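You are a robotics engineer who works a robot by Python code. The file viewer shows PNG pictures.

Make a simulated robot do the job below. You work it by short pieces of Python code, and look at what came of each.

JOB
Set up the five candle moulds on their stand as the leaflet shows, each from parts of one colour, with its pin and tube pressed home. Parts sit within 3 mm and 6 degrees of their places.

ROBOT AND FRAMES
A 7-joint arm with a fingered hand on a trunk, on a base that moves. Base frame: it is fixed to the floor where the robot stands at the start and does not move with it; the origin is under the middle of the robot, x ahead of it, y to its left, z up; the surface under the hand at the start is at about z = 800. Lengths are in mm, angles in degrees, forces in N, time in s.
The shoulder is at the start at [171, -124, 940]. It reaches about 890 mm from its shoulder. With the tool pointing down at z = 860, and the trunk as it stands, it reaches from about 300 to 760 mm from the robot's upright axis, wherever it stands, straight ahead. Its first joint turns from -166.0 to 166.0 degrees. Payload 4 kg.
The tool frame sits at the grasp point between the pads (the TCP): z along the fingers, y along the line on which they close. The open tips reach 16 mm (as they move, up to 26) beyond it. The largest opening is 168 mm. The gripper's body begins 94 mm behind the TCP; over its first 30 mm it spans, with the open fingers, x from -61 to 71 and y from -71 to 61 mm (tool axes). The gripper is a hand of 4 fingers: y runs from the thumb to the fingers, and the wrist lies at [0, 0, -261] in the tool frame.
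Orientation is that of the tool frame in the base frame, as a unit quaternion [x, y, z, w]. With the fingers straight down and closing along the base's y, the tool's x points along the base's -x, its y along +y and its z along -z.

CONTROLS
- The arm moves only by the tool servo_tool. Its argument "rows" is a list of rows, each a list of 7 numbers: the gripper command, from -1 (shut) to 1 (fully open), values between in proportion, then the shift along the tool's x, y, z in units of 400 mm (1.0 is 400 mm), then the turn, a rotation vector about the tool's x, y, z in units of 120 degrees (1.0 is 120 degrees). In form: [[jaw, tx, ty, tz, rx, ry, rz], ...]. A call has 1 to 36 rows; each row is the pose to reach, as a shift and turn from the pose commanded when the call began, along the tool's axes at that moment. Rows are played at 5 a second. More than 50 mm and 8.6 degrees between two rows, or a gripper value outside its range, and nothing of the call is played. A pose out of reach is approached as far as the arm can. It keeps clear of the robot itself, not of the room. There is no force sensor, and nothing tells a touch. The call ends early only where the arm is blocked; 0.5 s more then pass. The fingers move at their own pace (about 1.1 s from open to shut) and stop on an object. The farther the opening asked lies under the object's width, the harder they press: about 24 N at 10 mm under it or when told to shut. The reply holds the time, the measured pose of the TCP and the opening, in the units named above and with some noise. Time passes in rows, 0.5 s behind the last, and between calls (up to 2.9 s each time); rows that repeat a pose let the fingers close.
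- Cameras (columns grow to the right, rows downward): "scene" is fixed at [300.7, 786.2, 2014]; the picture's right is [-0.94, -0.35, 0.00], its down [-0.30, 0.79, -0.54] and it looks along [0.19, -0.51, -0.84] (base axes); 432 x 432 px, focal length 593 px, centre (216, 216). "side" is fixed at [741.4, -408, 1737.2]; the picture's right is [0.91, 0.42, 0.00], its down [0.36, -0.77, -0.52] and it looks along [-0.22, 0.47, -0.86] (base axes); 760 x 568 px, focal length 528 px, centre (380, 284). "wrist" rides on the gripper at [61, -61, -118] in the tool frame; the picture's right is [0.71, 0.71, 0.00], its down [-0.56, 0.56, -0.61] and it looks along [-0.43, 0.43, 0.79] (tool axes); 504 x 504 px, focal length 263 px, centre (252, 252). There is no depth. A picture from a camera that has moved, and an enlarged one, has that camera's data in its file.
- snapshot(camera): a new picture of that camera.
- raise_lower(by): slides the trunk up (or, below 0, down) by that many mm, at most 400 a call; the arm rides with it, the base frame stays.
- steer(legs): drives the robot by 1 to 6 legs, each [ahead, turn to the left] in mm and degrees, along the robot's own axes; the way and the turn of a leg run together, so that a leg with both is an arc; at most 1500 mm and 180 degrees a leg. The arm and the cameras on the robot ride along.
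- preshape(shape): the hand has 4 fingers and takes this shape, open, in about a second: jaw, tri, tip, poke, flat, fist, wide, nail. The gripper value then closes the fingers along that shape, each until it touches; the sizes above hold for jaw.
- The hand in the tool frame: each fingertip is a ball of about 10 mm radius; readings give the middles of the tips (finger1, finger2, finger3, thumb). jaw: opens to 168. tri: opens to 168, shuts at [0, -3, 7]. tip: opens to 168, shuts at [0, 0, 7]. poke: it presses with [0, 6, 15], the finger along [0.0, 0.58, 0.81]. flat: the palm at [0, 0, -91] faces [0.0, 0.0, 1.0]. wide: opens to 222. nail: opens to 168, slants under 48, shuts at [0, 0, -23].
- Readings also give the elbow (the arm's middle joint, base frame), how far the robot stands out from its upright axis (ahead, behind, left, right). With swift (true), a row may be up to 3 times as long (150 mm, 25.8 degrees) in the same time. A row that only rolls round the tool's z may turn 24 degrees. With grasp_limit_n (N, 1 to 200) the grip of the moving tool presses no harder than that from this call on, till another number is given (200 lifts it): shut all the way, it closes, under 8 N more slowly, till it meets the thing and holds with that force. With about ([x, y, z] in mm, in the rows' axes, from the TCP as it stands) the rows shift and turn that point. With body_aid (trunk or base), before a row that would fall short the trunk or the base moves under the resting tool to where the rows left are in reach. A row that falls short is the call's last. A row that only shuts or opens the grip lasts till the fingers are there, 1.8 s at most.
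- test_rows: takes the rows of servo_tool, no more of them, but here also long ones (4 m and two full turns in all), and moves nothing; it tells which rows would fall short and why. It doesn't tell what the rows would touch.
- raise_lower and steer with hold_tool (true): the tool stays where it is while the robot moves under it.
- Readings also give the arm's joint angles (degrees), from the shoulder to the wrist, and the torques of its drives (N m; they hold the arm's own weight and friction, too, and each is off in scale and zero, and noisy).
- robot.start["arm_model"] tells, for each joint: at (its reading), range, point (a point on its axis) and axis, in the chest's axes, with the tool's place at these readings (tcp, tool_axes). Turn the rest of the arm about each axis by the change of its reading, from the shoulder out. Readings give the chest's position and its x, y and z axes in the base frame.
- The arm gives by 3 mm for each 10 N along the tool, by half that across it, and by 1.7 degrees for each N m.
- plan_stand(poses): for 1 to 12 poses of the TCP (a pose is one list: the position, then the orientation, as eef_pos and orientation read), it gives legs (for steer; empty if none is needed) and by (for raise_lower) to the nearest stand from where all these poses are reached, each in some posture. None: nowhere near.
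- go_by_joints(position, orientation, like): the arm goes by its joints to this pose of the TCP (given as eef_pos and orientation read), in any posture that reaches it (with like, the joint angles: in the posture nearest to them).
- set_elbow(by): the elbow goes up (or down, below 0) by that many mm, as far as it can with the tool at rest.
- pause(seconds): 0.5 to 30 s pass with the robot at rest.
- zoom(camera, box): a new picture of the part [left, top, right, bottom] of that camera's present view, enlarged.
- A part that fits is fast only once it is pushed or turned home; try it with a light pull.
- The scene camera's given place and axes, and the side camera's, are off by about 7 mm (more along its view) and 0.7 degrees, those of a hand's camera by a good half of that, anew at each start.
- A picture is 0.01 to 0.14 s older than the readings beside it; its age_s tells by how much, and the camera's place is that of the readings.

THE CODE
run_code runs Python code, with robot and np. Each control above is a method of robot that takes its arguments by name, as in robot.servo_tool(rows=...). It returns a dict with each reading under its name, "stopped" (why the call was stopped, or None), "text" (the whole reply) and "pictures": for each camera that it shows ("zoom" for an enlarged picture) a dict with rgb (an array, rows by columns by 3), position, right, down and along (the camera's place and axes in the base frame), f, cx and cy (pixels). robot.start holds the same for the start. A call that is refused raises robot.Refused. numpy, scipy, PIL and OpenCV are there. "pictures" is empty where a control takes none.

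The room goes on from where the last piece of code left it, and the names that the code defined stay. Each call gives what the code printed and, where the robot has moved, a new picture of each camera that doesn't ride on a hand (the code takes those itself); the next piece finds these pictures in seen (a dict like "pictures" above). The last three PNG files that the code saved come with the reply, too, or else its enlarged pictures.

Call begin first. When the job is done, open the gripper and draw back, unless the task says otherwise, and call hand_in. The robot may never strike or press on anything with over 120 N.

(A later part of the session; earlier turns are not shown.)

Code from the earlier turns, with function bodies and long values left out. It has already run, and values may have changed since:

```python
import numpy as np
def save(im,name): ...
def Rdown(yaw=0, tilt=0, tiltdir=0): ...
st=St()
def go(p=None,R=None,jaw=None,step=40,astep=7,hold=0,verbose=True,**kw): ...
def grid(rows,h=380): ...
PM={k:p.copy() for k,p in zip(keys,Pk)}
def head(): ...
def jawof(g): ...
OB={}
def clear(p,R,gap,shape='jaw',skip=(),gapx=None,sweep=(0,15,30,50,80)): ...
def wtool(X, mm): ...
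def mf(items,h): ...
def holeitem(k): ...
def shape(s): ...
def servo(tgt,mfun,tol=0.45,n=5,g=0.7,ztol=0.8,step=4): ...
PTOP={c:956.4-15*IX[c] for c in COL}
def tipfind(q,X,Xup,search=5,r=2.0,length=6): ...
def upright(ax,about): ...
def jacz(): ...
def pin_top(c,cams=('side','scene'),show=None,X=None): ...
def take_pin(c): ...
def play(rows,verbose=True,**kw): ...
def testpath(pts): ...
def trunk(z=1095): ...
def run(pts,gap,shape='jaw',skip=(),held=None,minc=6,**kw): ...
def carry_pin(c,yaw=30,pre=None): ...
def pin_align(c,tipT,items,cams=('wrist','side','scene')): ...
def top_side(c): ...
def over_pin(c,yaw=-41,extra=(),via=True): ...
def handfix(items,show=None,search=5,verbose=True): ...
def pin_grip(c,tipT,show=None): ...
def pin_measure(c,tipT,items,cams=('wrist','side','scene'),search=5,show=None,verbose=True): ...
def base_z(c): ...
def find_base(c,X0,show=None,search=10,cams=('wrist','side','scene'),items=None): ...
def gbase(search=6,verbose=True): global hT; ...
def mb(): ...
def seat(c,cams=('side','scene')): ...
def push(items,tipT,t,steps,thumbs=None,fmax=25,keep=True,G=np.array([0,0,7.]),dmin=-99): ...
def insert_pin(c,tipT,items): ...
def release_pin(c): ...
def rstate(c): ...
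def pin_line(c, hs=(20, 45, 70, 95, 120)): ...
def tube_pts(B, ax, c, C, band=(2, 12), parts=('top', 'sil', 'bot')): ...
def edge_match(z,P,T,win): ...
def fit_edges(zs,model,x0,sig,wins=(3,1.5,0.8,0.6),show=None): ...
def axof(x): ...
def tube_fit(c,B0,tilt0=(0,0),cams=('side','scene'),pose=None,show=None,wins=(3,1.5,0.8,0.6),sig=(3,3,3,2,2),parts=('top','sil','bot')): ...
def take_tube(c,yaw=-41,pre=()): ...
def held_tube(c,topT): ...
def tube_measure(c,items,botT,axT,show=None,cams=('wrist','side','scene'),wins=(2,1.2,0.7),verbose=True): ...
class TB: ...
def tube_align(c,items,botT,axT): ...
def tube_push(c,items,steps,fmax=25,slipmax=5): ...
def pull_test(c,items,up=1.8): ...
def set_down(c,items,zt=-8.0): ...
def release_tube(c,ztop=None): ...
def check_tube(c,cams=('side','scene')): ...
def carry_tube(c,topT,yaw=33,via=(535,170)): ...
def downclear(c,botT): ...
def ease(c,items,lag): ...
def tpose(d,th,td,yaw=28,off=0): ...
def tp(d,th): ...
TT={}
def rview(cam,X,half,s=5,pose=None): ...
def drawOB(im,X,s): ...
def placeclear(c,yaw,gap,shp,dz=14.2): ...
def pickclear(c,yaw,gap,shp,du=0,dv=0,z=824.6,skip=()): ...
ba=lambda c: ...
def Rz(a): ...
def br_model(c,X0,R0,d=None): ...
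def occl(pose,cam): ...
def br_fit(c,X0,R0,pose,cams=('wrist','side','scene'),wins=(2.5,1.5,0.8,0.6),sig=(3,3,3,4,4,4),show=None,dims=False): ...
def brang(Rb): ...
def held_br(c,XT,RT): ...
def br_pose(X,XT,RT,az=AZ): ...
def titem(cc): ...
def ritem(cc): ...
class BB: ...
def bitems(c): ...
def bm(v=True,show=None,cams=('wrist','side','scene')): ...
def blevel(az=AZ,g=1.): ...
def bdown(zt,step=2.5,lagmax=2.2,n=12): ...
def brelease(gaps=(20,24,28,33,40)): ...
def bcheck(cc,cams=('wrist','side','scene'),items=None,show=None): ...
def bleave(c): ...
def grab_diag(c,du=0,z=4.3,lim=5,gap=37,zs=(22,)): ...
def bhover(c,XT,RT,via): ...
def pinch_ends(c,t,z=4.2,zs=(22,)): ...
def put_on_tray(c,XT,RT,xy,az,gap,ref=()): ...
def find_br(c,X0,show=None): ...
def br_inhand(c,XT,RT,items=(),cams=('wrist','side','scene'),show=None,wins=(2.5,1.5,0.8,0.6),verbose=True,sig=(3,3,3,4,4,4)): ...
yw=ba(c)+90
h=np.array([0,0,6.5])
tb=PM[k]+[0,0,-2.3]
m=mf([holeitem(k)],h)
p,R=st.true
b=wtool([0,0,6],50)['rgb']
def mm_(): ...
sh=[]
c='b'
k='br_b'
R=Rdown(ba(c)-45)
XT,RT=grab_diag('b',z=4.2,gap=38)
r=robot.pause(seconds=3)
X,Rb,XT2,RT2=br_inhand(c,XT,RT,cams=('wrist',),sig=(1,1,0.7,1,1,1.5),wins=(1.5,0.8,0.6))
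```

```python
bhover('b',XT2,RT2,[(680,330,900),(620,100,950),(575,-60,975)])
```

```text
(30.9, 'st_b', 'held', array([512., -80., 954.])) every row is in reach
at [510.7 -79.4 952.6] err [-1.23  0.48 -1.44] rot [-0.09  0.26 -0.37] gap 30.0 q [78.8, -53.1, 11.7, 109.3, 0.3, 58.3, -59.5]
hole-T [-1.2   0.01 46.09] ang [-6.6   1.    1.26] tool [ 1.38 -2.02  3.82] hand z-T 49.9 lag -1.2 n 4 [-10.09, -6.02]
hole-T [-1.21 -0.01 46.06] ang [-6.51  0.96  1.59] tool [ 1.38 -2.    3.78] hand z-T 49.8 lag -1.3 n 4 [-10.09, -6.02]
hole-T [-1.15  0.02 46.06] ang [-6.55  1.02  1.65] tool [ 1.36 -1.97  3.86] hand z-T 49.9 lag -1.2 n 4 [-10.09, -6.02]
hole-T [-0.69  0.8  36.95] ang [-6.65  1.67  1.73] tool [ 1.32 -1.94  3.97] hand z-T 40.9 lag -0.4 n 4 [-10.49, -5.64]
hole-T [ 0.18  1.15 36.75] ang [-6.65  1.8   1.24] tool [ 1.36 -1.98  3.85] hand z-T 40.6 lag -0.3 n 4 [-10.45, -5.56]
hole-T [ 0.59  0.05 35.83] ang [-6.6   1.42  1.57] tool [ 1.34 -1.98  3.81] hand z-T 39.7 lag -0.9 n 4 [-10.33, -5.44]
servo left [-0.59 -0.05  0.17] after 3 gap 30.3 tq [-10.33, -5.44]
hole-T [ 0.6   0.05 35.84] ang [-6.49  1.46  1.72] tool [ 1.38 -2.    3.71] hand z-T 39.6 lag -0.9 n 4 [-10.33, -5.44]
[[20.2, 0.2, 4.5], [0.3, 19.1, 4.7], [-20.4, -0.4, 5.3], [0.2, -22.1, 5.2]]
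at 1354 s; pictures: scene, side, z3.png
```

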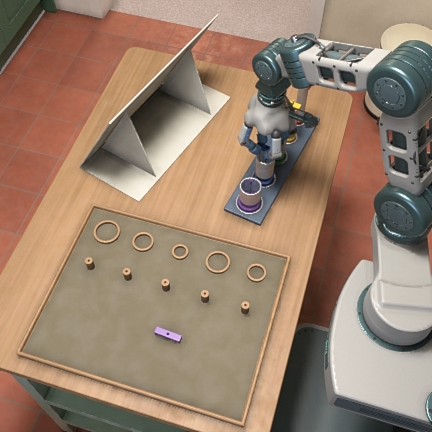

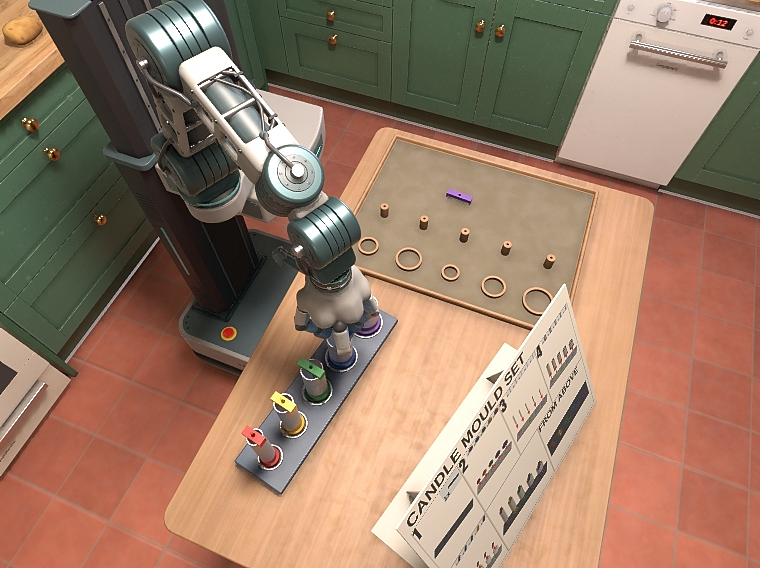

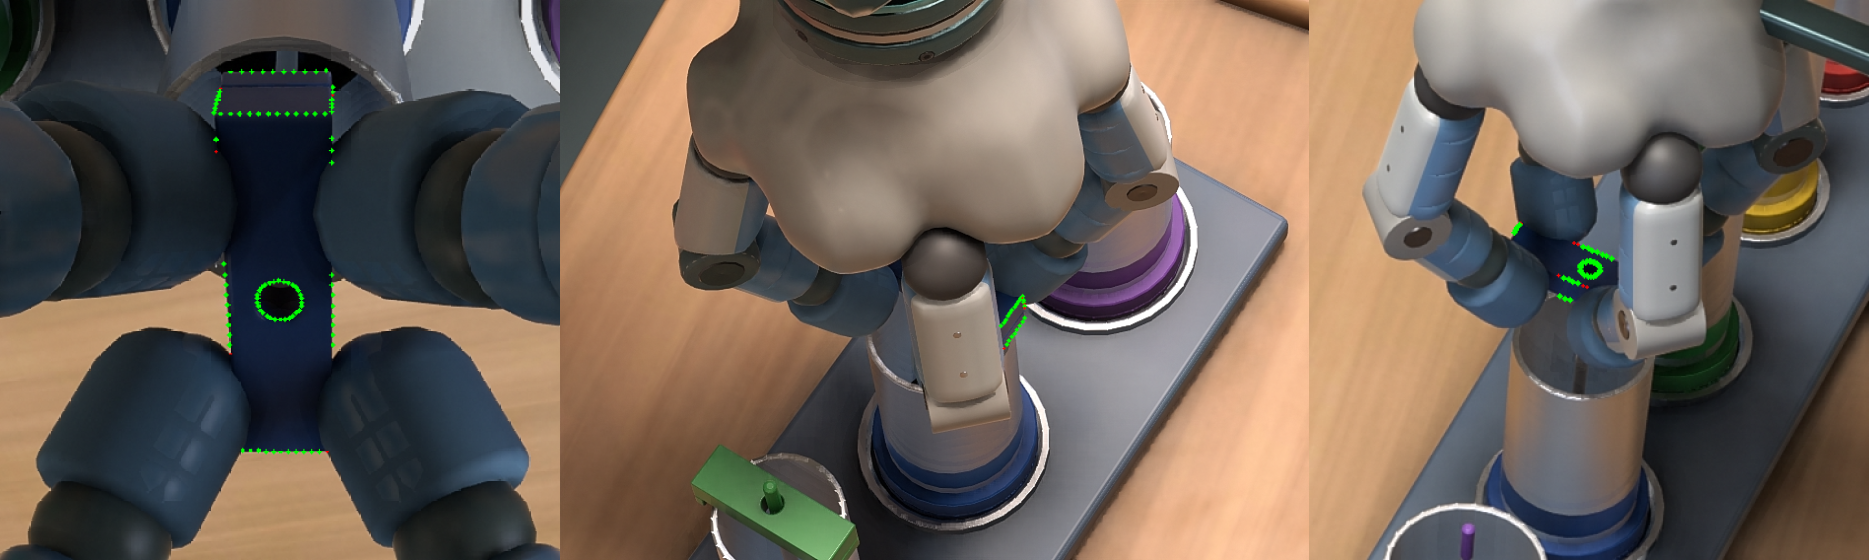

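```python
blevel(g=0.6);bm();servo(TT[c]+[0,0,35],lambda:bm(),tol=0.7,n=3,g=0.5,ztol=1.5)
bdown(19)
assert BB.X[2]-TT[c][2]<20.5
bdown(11.2,step=2,lagmax=1.8,n=7)
```

```text
hole-T [ 0.34 -0.01 35.77] ang [-6.25  1.2   0.63] tool [ 1.36 -1.98  3.66] hand z-T 39.4 lag -1.0 n 4 [-10.52, -5.74]
hole-T [ 0.34  0.   35.76] ang [-6.27  1.25  0.28] tool [ 1.38 -1.98  3.66] hand z-T 39.4 lag -1.0 n 4 [-10.52, -5.74]
servo left [-0.34 -0.   -0.76] after 0 gap 30.3 tq [-10.52, -5.74]
hole-T [-0.14 -0.26 32.99] ang [-6.25  0.97 -0.11] tool [ 1.38 -2.    3.69] hand z-T 36.7 lag -1.3 n 4 [-10.52, -5.58]
hole-T [ 0.72 -1.13 30.25] ang [-6.41  0.88 -0.84] tool [ 1.51 -2.04  3.63] hand z-T 33.9 lag -1.6 n 4 [-10.82, -5.65]
hole-T [ 0.03  0.4  27.94] ang [-6.39  0.63 -1.11] tool [ 1.43 -2.06  3.66] hand z-T 31.6 lag -1.4 n 4 [-10.36, -5.66]
hole-T [-0.41  0.18 25.2 ] ang [-6.36  0.72 -0.74] tool [ 1.4  -2.06  3.62] hand z-T 28.8 lag -1.7 n 4 [-10.49, -5.53]
hole-T [-0.43  0.09 23.17] ang [-6.33  0.72 -2.64] tool [ 1.43 -2.02  3.82] hand z-T 27.0 lag -1.0 n 4 [-10.8, -5.41]
hole-T [ 0.69  0.17 20.69] ang [-6.4   0.4  -0.52] tool [ 1.44 -2.1   3.37] hand z-T 24.0 lag -1.4 n 4 [-10.8, -5.34]
hole-T [-0.5   0.65 18.98] ang [-6.41  0.7  -1.09] tool [ 1.47 -2.14  3.4 ] hand z-T 22.4 lag -1.4 n 4 [-10.5, -5.83]
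hole-T [-1.   -0.64 15.91] ang [-6.41  0.66 -1.72] tool [ 1.48 -2.12  3.55] hand z-T 19.4 lag -2.3 n 4 [-10.82, -5.48]
hole-T [ 0.32 -0.17 14.17] ang [-6.45  0.68 -1.86] tool [ 1.48 -2.1   3.46] hand z-T 17.6 lag -2.2 n 4 [-10.7, -5.27]
hole-T [ 0.31 -0.38 12.33] ang [-6.45  0.32 -1.87] tool [ 1.44 -2.1   3.44] hand z-T 15.8 lag -2.0 n 4 [-10.25, -5.42]
hole-T [-0.06  0.05 12.03] ang [-6.07  0.74 -1.54] tool [ 1.35 -1.99  3.67] hand z-T 15.7 lag -1.0 n 4 [-9.89, -4.71]
hole-T [ 0.01  0.04 12.1 ] ang [-6.12  0.57 -1.36] tool [ 1.38 -2.03  3.66] hand z-T 15.7 lag -0.1 n 4 [-10.0, -4.79]
hole-T [-0.16 -0.13 11.67] ang [-6.09  0.87 -1.54] tool [ 1.26 -1.87  3.81] hand z-T 15.5 lag 0.6 n 4 [-9.16, -4.32]
STOP
at 1373 s; pictures: scene, side, z3.png
```

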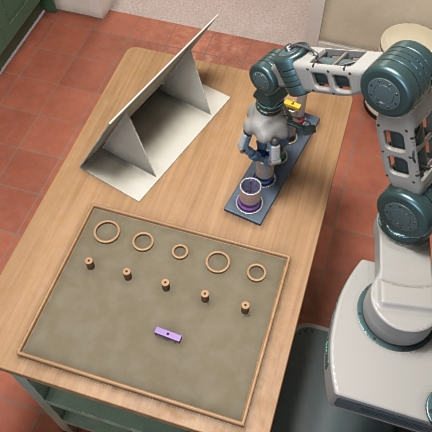

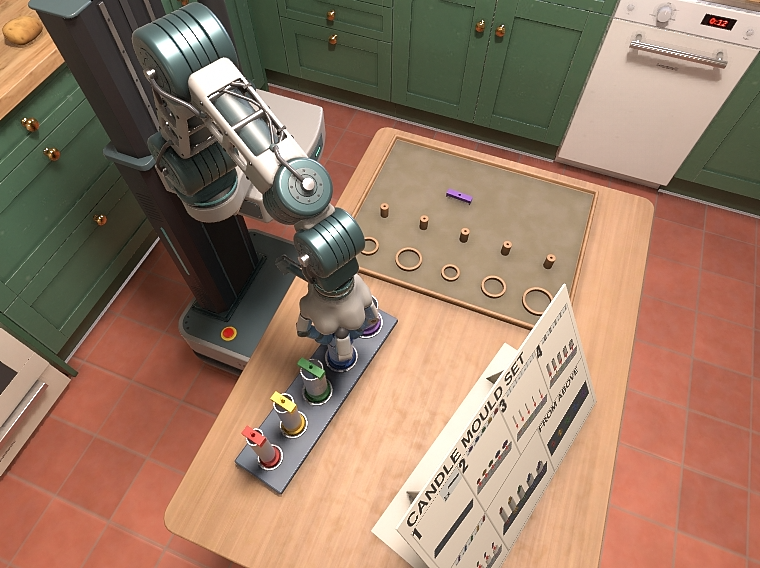

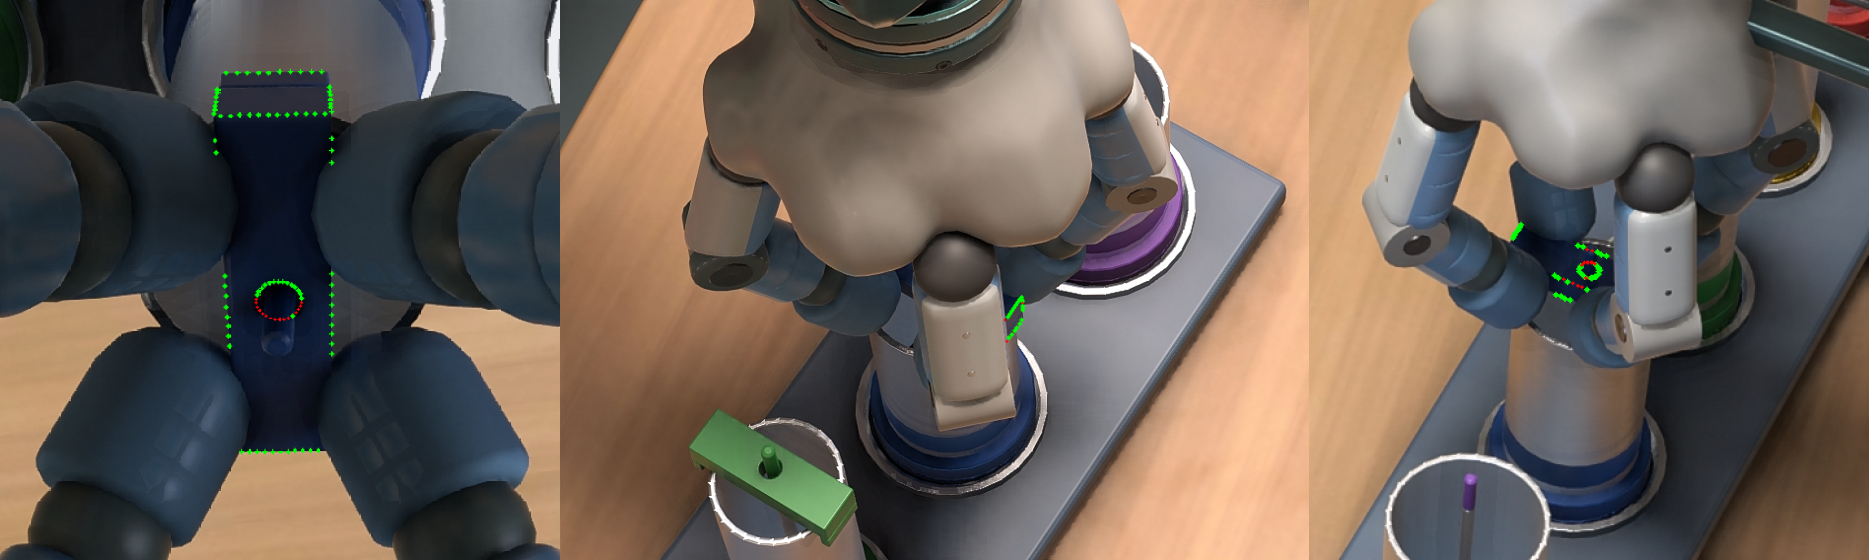

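```python
go(st.p+[0,0,2.6],step=1.3,hold=1,verbose=False);bm()
brelease((21,25,29,34,40))
sh=[];X,Rb=bcheck(c,show=sh);save(grid([sh],560),'z3.png')
```

```text
hole-T [-0.73  0.   12.32] ang [-6.13  0.58 -2.24] tool [ 1.45 -1.98  3.93] hand z-T 16.2 lag -1.3 n 4 [-10.72, -5.54]
[[28.8, -0.6, 6.6], [-0.1, 29.1, 6.4], [-27.9, -0.3, 6.3], [-0.1, -29.6, 5.8]]
bridge b hole-T [ 0.85 -0.58  9.15] az err,pitch,roll [0.23 0.28 0.47] [123, 30, 72]
at 1377 s; pictures: scene, side, z3.png
```

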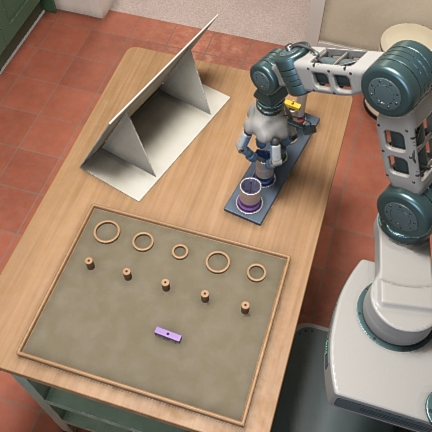

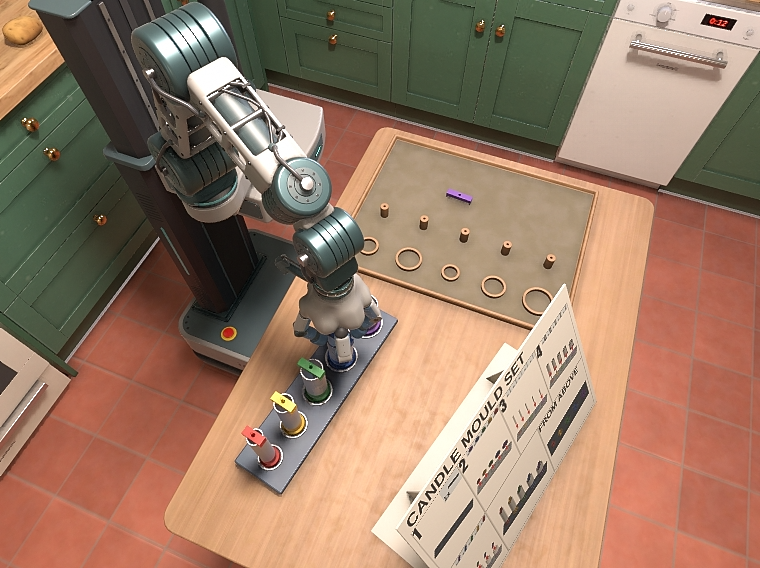

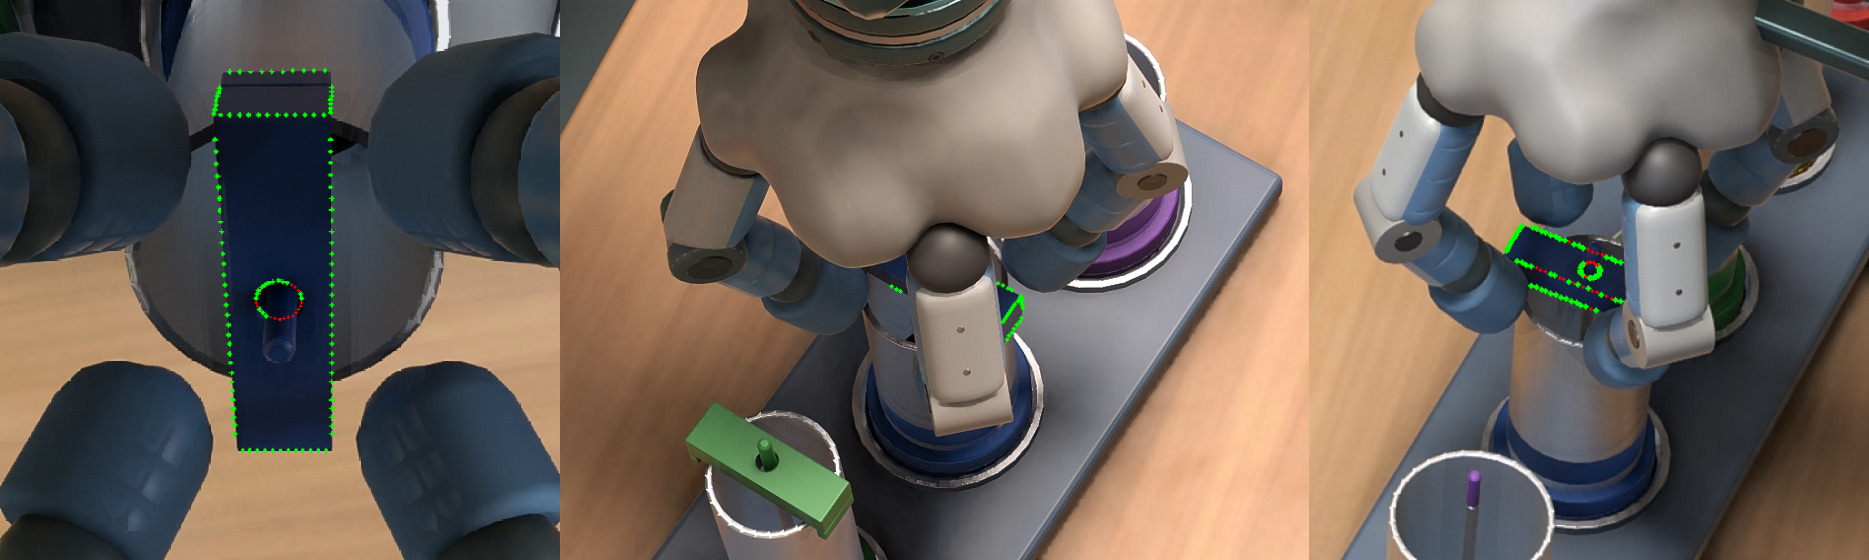

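```python
bleave('b')
c='p';k='br_p';R=Rdown(ba(c)-45)
run([(np.r_[550,150,975],R),(np.r_[PM[k][:2],910],R),(np.r_[PM[k][:2],854],R,15)],38,skip=[k])
XT,RT=grab_diag('p',z=4.6,gap=38)
r=robot.pause(seconds=2);st.last=r
X,Rb,XT2,RT2=br_inhand(c,XT,RT,cams=('wrist',),sig=(1,1,0.7,1,1,1.5),wins=(1.5,0.8,0.6));print(st.last['fingertips'])
```

```text
(6.3, 'sbr_b', 'f2', array([513., -80., 929.])) every row is in reach
at [511.1 -80.7 973.3] err [-1.77 -0.41 -1.7 ] rot [-0.04 -0.17  0.01] gap 40.8 q [79.1, -55.0, 10.7, 106.4, 2.6, 62.6, -60.6]
(35.6, 'sp_b', 'th', array([516., -61., 975.])) every row is in reach
at [566.8 385.2 853. ] err [-0.34  1.11 -1.  ] rot [ 0.06 -0.15 -0.2 ] gap 40.8 q [38.0, -76.6, 30.5, 104.3, 0.0, 45.0, -2.9]
servo left [-0.05 -0.65 -0.79] after 1 gap 37.6 tq [-12.64, -4.59]
servo left [-0.06 -0.22  0.08] after 1 gap 37.6 tq [-12.87, -5.01]
servo left [-0.06 -0.11 -0.11] after 1 gap 37.6 tq [-13.11, -4.6]
expected in hand [-0.03 -0.13  4.71]
[[20.0, 0.1, 4.7], [-1.0, 20.3, 5.2], [-20.7, 0.2, 5.1], [0.0, -21.3, 4.8]] 29.2
bridge [565.87 382.16 831.78] az,pitch,roll [ 1.38 -0.84  1.05] tool [ 0.56 -0.77  4.02] [98] n 0
bridge [565.72 382.17 831.55] az,pitch,roll [ 1.36 -0.76  0.29] tool [ 0.68 -0.87  4.14] [102] n 0
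[[20.0, 0.1, 4.7], [0.2, 21.1, 4.7], [-20.7, 0.2, 5.1], [0.0, -21.3, 4.8]]
at 1397 s; pictures: scene, side, z3.png
```

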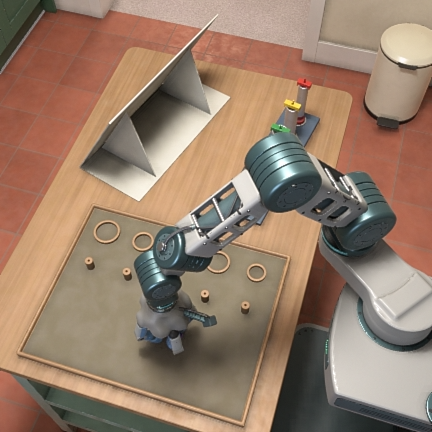

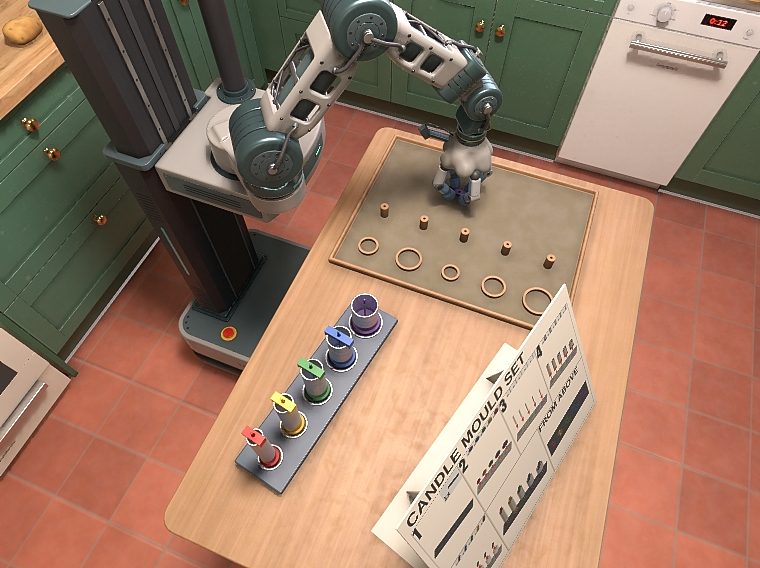

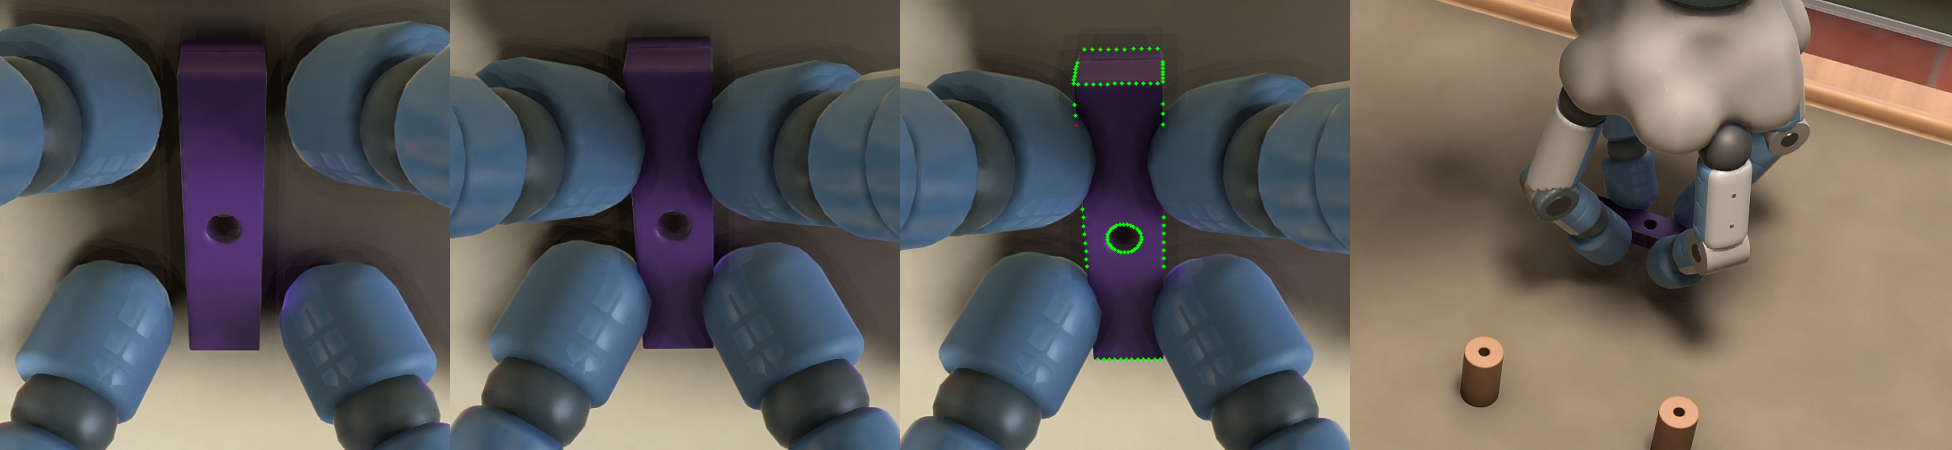

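```python
bhover('p',XT2,RT2,[(560,250,925),(545,90,960)])
```

```text
(31.1, 'st_p', 'held', array([519.,   3., 940.])) every row is in reach
at [517.6   3.5 940.2] err [-1.17  0.18 -0.01] rot [0.03 0.   0.06] gap 28.9 q [74.8, -61.9, 7.7, 117.4, 0.2, 53.9, -46.9]
hole-T [-0.42  0.41 46.91] ang [-6.37  1.04  0.2 ] tool [ 0.27 -0.57  4.91] hand z-T 51.8 lag -0.3 n 3 [-9.48, -5.68]
hole-T [-0.38  0.43 46.9 ] ang [-6.34  0.95  0.25] tool [ 0.25 -0.54  4.94] hand z-T 51.8 lag -0.3 n 3 [-9.48, -5.68]
hole-T [-0.38  0.42 46.91] ang [-6.37  0.97  0.21] tool [ 0.24 -0.54  4.94] hand z-T 51.9 lag -0.3 n 3 [-9.48, -5.68]
hole-T [-0.32  0.65 36.76] ang [-6.33  0.55  0.12] tool [ 0.2  -0.51  4.85] hand z-T 41.6 lag 0.1 n 3 [-9.4, -5.36]
hole-T [-0.06 -0.37 35.95] ang [-6.6   1.13  0.81] tool [ 0.29 -0.6   4.4 ] hand z-T 40.4 lag -0.8 n 3 [-9.43, -5.38]
servo left [0.06 0.37 0.05] after 2 gap 30.2 tq [-9.43, -5.38]
hole-T [-0.05 -0.33 35.96] ang [-6.47  1.25  1.01] tool [ 0.31 -0.58  4.41] hand z-T 40.4 lag -0.8 n 3 [-9.43, -5.38]
[[20.0, 0.1, 4.7], [-0.1, 21.7, 5.5], [-20.4, -0.1, 5.5], [0.0, -20.0, 4.6]]
at 1406 s; pictures: scene, side, z3.png
```

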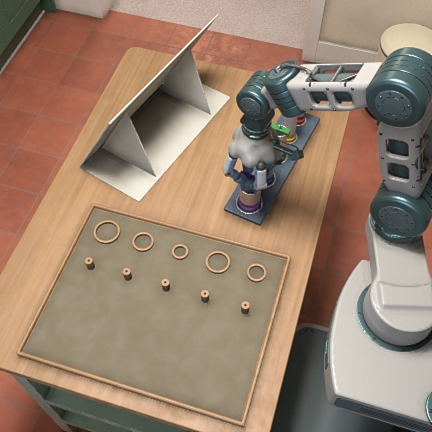

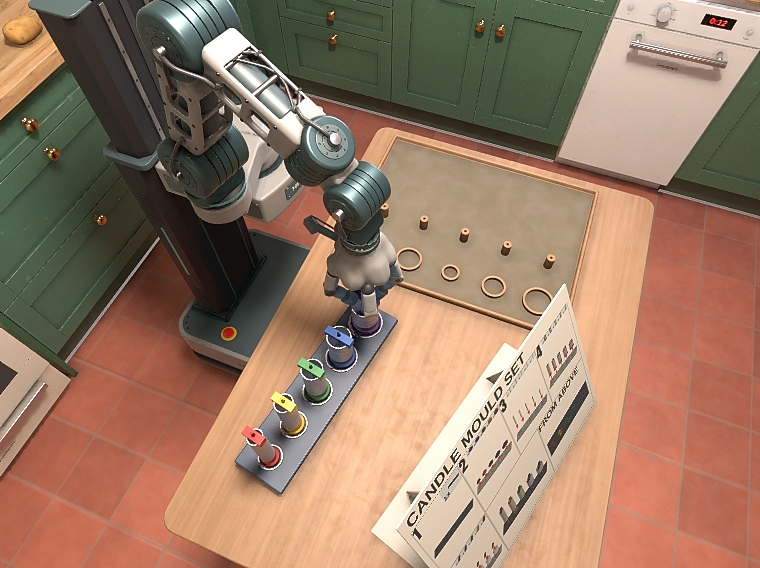

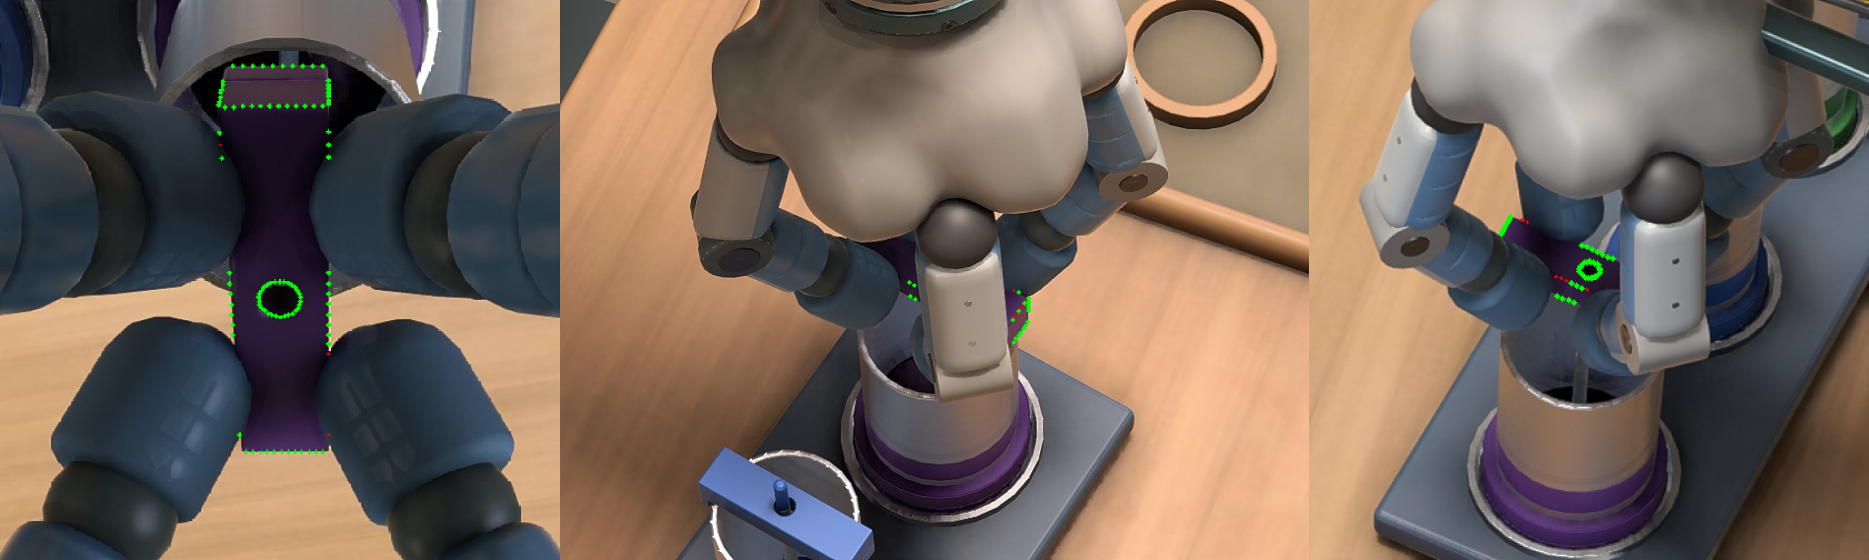

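```python
bdown(19)
assert BB.X[2]-TT[c][2]<20.5
bdown(11.8,step=2,lagmax=1.8,n=6)
```

```text
hole-T [-0.37  0.52 33.79] ang [-6.41  0.85  0.38] tool [ 0.24 -0.58  4.8 ] hand z-T 38.6 lag -0.1 n 3 [-9.47, -5.26]
hole-T [-0.31  0.48 31.53] ang [-6.43  1.41  0.19] tool [ 0.19 -0.54  4.73] hand z-T 36.3 lag 0.1 n 3 [-9.31, -5.38]
hole-T [-0.15  0.26 28.23] ang [-6.    1.32  1.  ] tool [ 0.26 -0.64  5.22] hand z-T 33.5 lag -0.2 n 3 [-9.33, -5.38]
hole-T [-0.03  0.26 25.5 ] ang [-6.41  1.23 -0.33] tool [ 0.23 -0.55  4.88] hand z-T 30.4 lag -0.8 n 3 [-9.51, -5.31]
hole-T [-0.9  -0.3  23.31] ang [-6.63  0.99  0.28] tool [ 0.21 -0.5   4.95] hand z-T 28.3 lag -0.4 n 3 [-9.47, -5.26]
hole-T [ 0.42 -1.06 20.46] ang [-6.59  0.6  -0.12] tool [ 0.14 -0.56  4.91] hand z-T 25.4 lag -0.8 n 3 [-9.66, -5.25]
hole-T [ 0.05 -0.15 19.51] ang [-6.64  0.79  0.46] tool [ 0.12 -0.54  4.74] hand z-T 24.3 lag -0.4 n 3 [-9.5, -5.29]
hole-T [ 0.11 -0.28 18.35] ang [-6.47  1.47  0.38] tool [ 0.22 -0.6   4.74] hand z-T 23.1 lag -1.1 n 3 [-9.74, -5.22]
hole-T [ 0.14 -0.28 16.45] ang [-6.6   0.62 -0.  ] tool [ 0.14 -0.51  4.9 ] hand z-T 21.4 lag -0.8 n 3 [-9.74, -5.23]
hole-T [ 0.42 -0.18 14.77] ang [-6.56  1.61 -0.14] tool [ 0.18 -0.57  4.79] hand z-T 19.6 lag -0.6 n 3 [-9.74, -5.35]
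hole-T [ 0.43 -0.27 12.5 ] ang [-6.71  0.39  0.05] tool [ 0.18 -0.63  4.72] hand z-T 17.2 lag -1.0 n 3 [-9.42, -5.26]
hole-T [ 0.43 -0.27 12.68] ang [-6.5   1.2   0.48] tool [ 0.16 -0.59  4.54] hand z-T 17.2 lag -0.3 n 3 [-9.63, -5.15]
hole-T [ 0.49 -0.39 11.51] ang [-6.6   0.91  0.17] tool [ 0.18 -0.62  4.83] hand z-T 16.3 lag -0.3 n 3 [-9.81, -5.29]
at 1424 s; pictures: scene, side, z3.png
```

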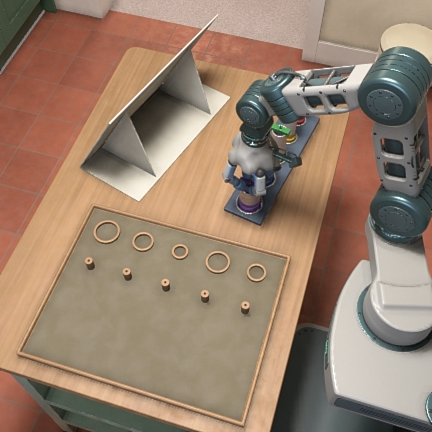

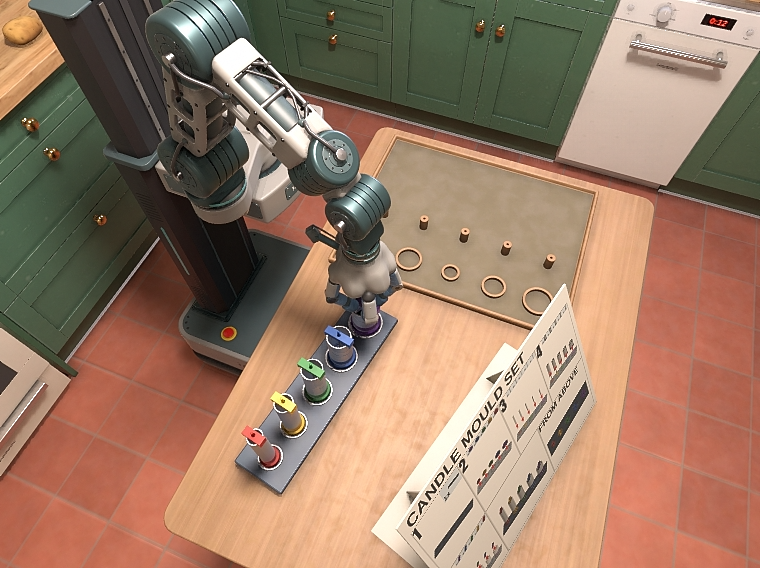

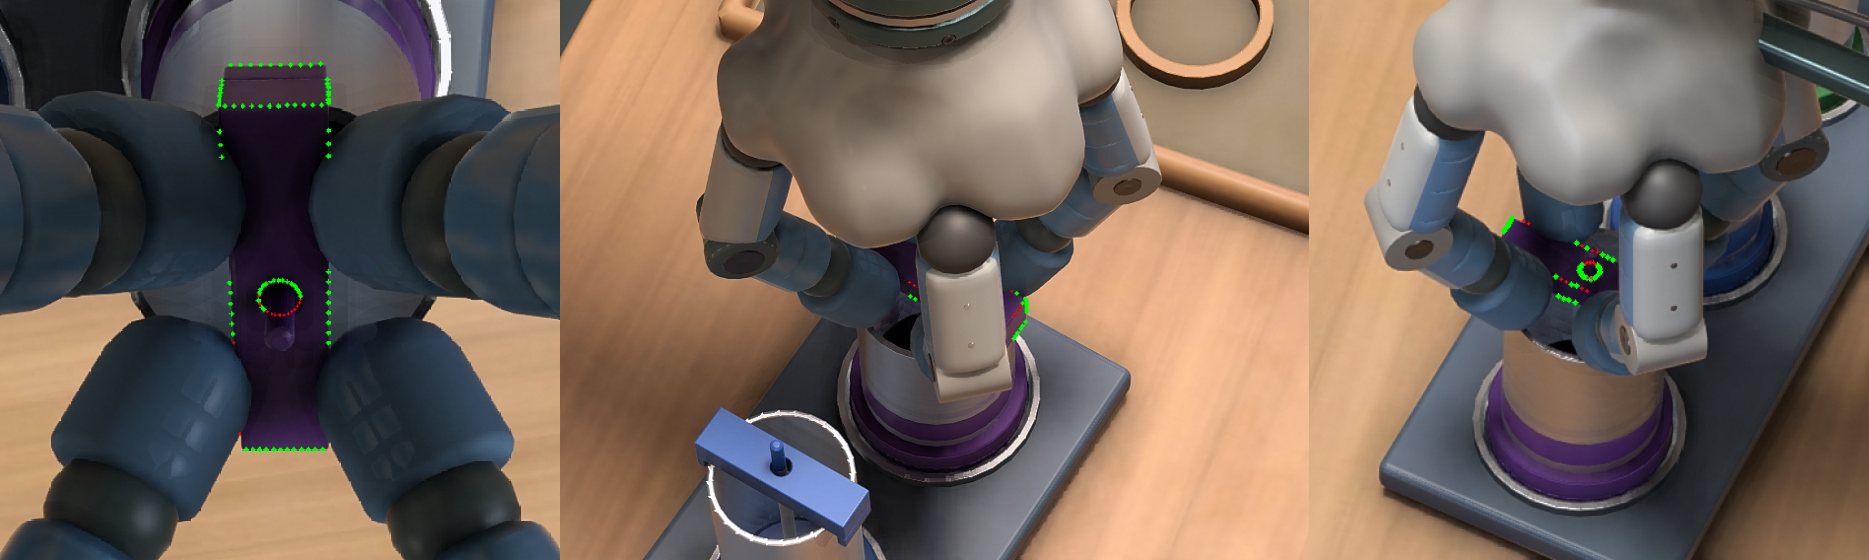

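```python
brelease((21,25,29,34,40))
sh=[];X,Rb=bcheck(c,show=sh)
assert X[2]-TT[c][2]<10.5
bleave('p')
run([(np.r_[540,200,990],st.R),(np.r_[440,405,1000],Rdown(-41))],40)
go(jaw=1,hold=5,grasp_limit_n=200)
shs=[]
for cc in 'rygbp':
    s1=[];bcheck(cc,cams=('side','scene'),items=[],show=s1);shs.append(s1)
for cc in 'rygbp':
    x,_=check_tube(cc);Xn=pin_top(cc,X=np.r_[TT[cc][:2],PTOP[cc]+12])
save(grid([[s[0] for s in shs],[s[1] for s in shs]],300),'z1.png')
save(robot.zoom(camera='side',box=[220,280,420,500])['pictures']['zoom']['rgb'],'z2.png')
save(robot.zoom(camera='scene',box=[195,70,355,230])['pictures']['zoom']['rgb'],'z3.png')
```

```text
[[24.2, -0.5, 4.4], [-0.7, 24.9, 5.3], [-25.9, -0.6, 4.8], [-0.3, -26.3, 5.5]]
bridge p hole-T [1.35 0.02 9.35] az err,pitch,roll [-0.11  0.28  1.22] [111, 31, 56]
(6.3, 'sbr_p', 'th', array([520.,   3., 913.])) every row is in reach
at [519.5   2.8 973.3] err [-0.03 -0.23 -1.7 ] rot [0.03 0.   0.06] gap 40.9 q [73.1, -59.7, 4.0, 114.5, 0.3, 60.5, -47.5]
(51.7, 'sp_p', 'th', array([522.,  23., 976.])) every row is in reach
at [439.7 408.  999.7] err [-0.3  3.  -0.3] rot [-0.07  0.15 -0.33] gap 40.9 q [32.5, -89.1, 0.5, 113.5, -0.2, 66.1, 11.8]
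at [439.6 408.2 999.7] err [-0.4  3.2 -0.3] rot [-0.07  0.15 -0.33] gap 167.8 q [32.5, -89.0, 0.5, 113.5, -0.3, 66.1, 11.8]
bridge r hole-T [-0.25  0.11  9.32] az err,pitch,roll [-0.4  -0.3  -1.21] [157, 146]
bridge y hole-T [1.2  0.13 9.37] az err,pitch,roll [-0.92 -0.04 -0.88] [160, 153]
bridge g hole-T [-0.72 -0.18  9.21] az err,pitch,roll [ 0.2  -0.11 -0.71] [157, 148]
bridge b hole-T [ 0.81 -0.52  9.25] az err,pitch,roll [ 0.45 -0.07 -0.82] [158, 152]
bridge p hole-T [ 1.29 -0.05  9.21] az err,pitch,roll [-0.18 -0.08 -0.33] [159, 127]
tube r bottom [-0.11 -0.06 -8.64] ring off [-0.4 -1.1] lean [0.1  0.08] [149, 118]
pin top r [ 484.89 -296.16  968.16] over base [ -0.07   0.22 132.21] rise vs tray 13.8 [0.2, 0.2] [np.float64(0.76), np.float64(0.73)]
tube y bottom [ 0.02  0.02 -8.46] ring off [-0.18 -0.43] lean [-0.01  0.11] [174, 121]
pin top y [ 492.28 -229.75  953.86] over base [  0.05   0.37 117.89] rise vs tray 14.5 [0.1, 0.1] [np.float64(0.8), np.float64(0.72)]
tube g bottom [-0.01  0.01 -8.27] ring off [-0.09  0.71] lean [0.19 0.21] [178, 138]
pin top g [ 500.32 -157.08  939.05] over base [  0.16   0.34 103.1 ] rise vs tray 14.7 [0.1, 0.1] [np.float64(0.8), np.float64(0.62)]
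tube b bottom [-0.43  0.04 -8.32] ring off [0.24 0.39] lean [0.14 0.17] [184, 184]
pin top b [509.23 -80.02 923.72] over base [-0.25  0.17 87.67] rise vs tray 14.3 [0.0, 0.0] [np.float64(0.8), np.float64(0.69)]
tube p bottom [-0.08 -0.11 -8.07] ring off [-0.15 -0.47] lean [0.01 0.32] [191, 108]
pin top p [518.01   2.76 908.68] over base [ 0.15 -0.12 72.52] rise vs tray 14.3 [0.1, 0.1] [np.float64(0.81), np.float64(0.76)]
at 1435 s; pictures: scene, side, z2.png, z3.png
```

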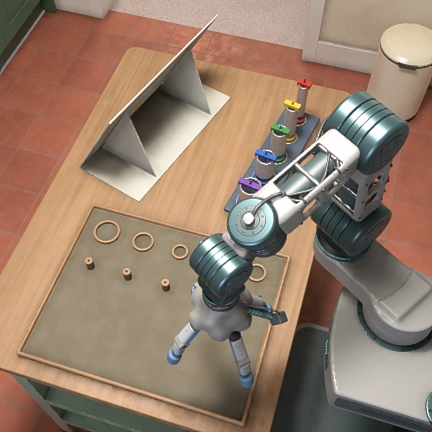

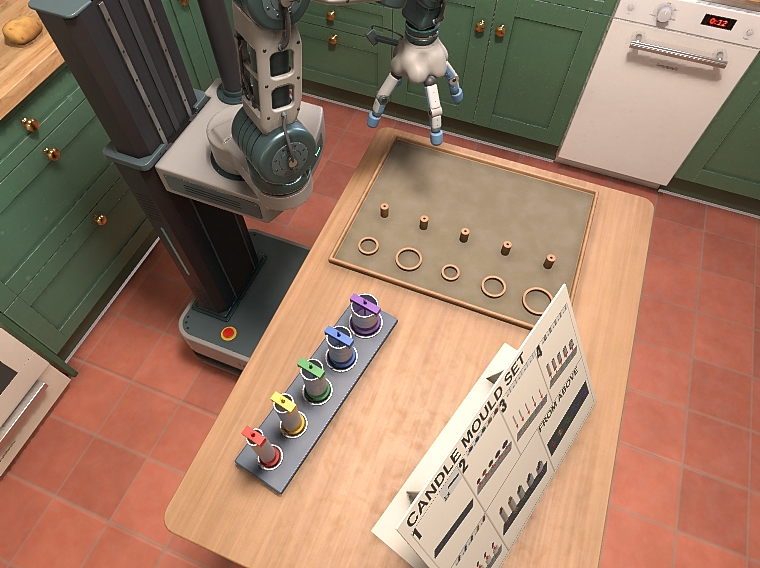

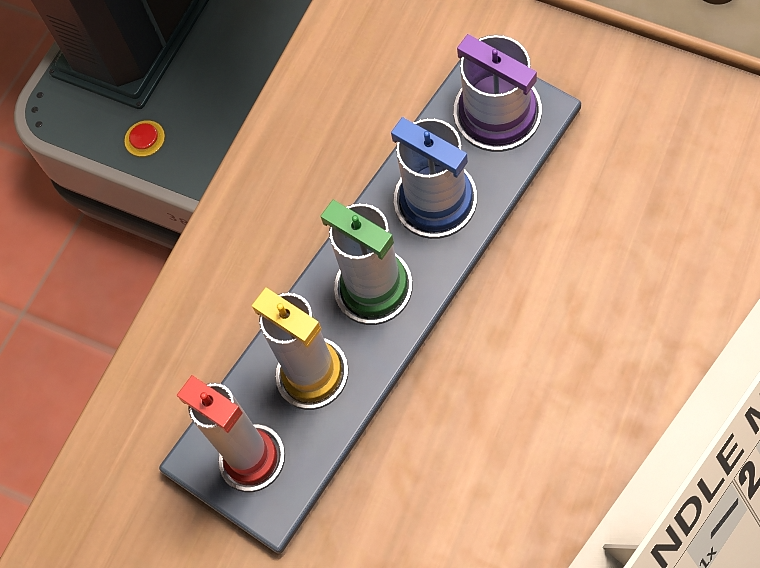

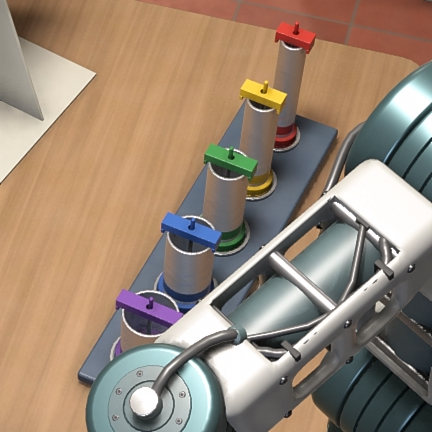

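```python
r=robot.pause(seconds=5);st.last=r
for cc in 'rygbp':
    X,Rb=bcheck(cc,cams=('side','scene'),items=[]);print('   from ring centre %.1f mm'%np.hypot(*(X-PM['ring_'+cc])[:2]))
print(r['finger_gap'],r['eef_pos'])
```

```text
bridge r hole-T [-0.24  0.11  9.32] az err,pitch,roll [-0.42 -0.29 -1.24] [156, 147]
   from ring centre 0.9 mm
bridge y hole-T [1.19 0.14 9.38] az err,pitch,roll [-0.91 -0.04 -0.76] [161, 154]
   from ring centre 1.0 mm
bridge g hole-T [-0.72 -0.19  9.2 ] az err,pitch,roll [ 0.2  -0.1  -0.73] [157, 148]
   from ring centre 1.0 mm
bridge b hole-T [ 0.81 -0.52  9.25] az err,pitch,roll [ 0.45 -0.05 -0.81] [158, 151]
   from ring centre 1.3 mm
bridge p hole-T [ 1.29 -0.06  9.21] az err,pitch,roll [-0.18 -0.08 -0.33] [157, 127]
   from ring centre 1.1 mm
167.8 [439.6, 408.2, 999.7]
at 1440 s; pictures: scene, side, 4720_zoom.png, 4721_zoom.png, 4722_zoom.png
```

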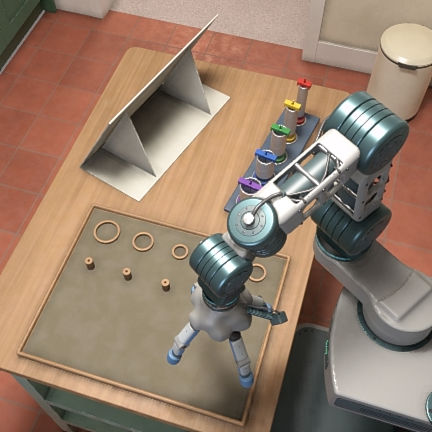

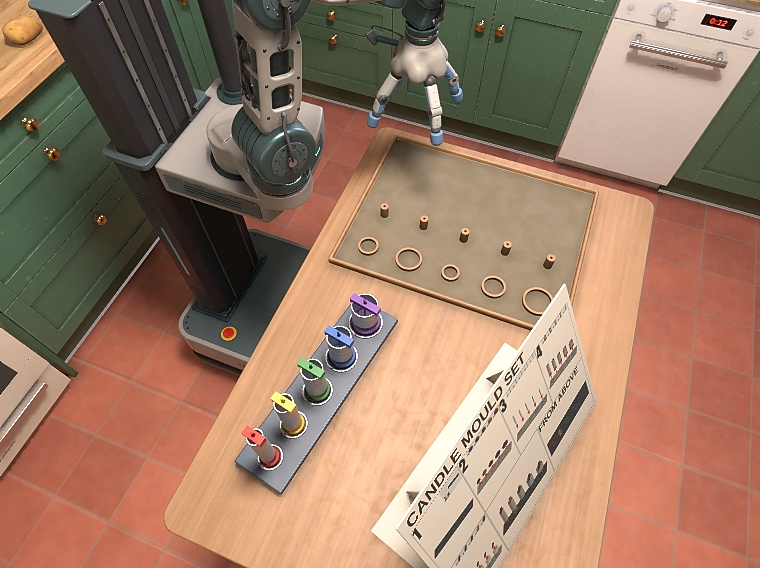

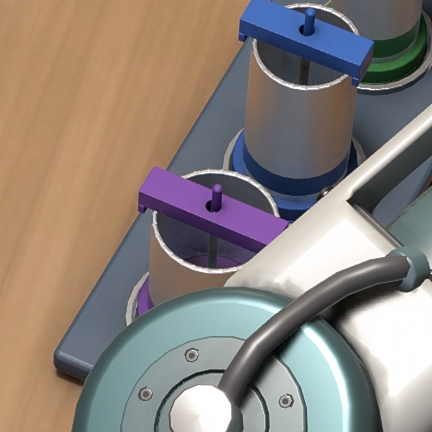

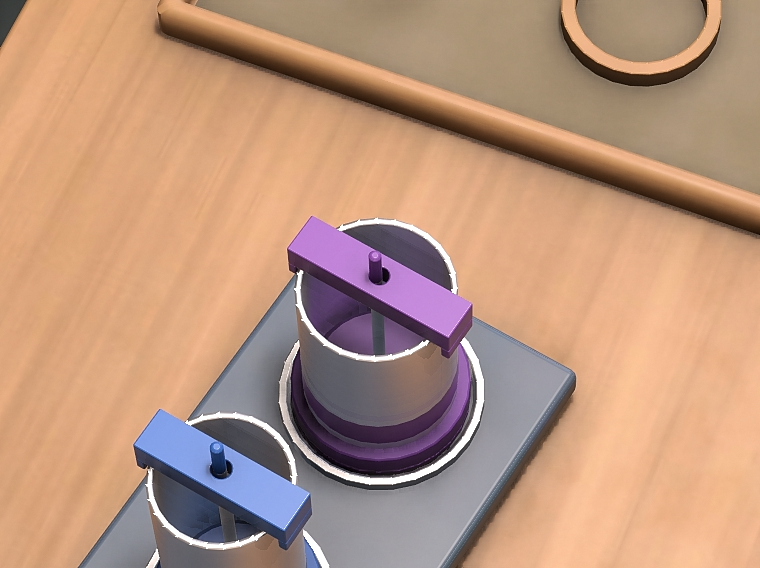

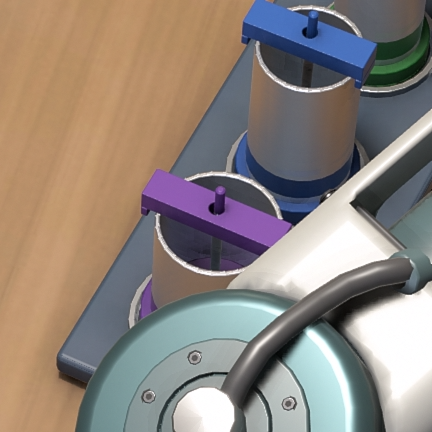

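Request:
hand_in()

```text
Handed in.
```

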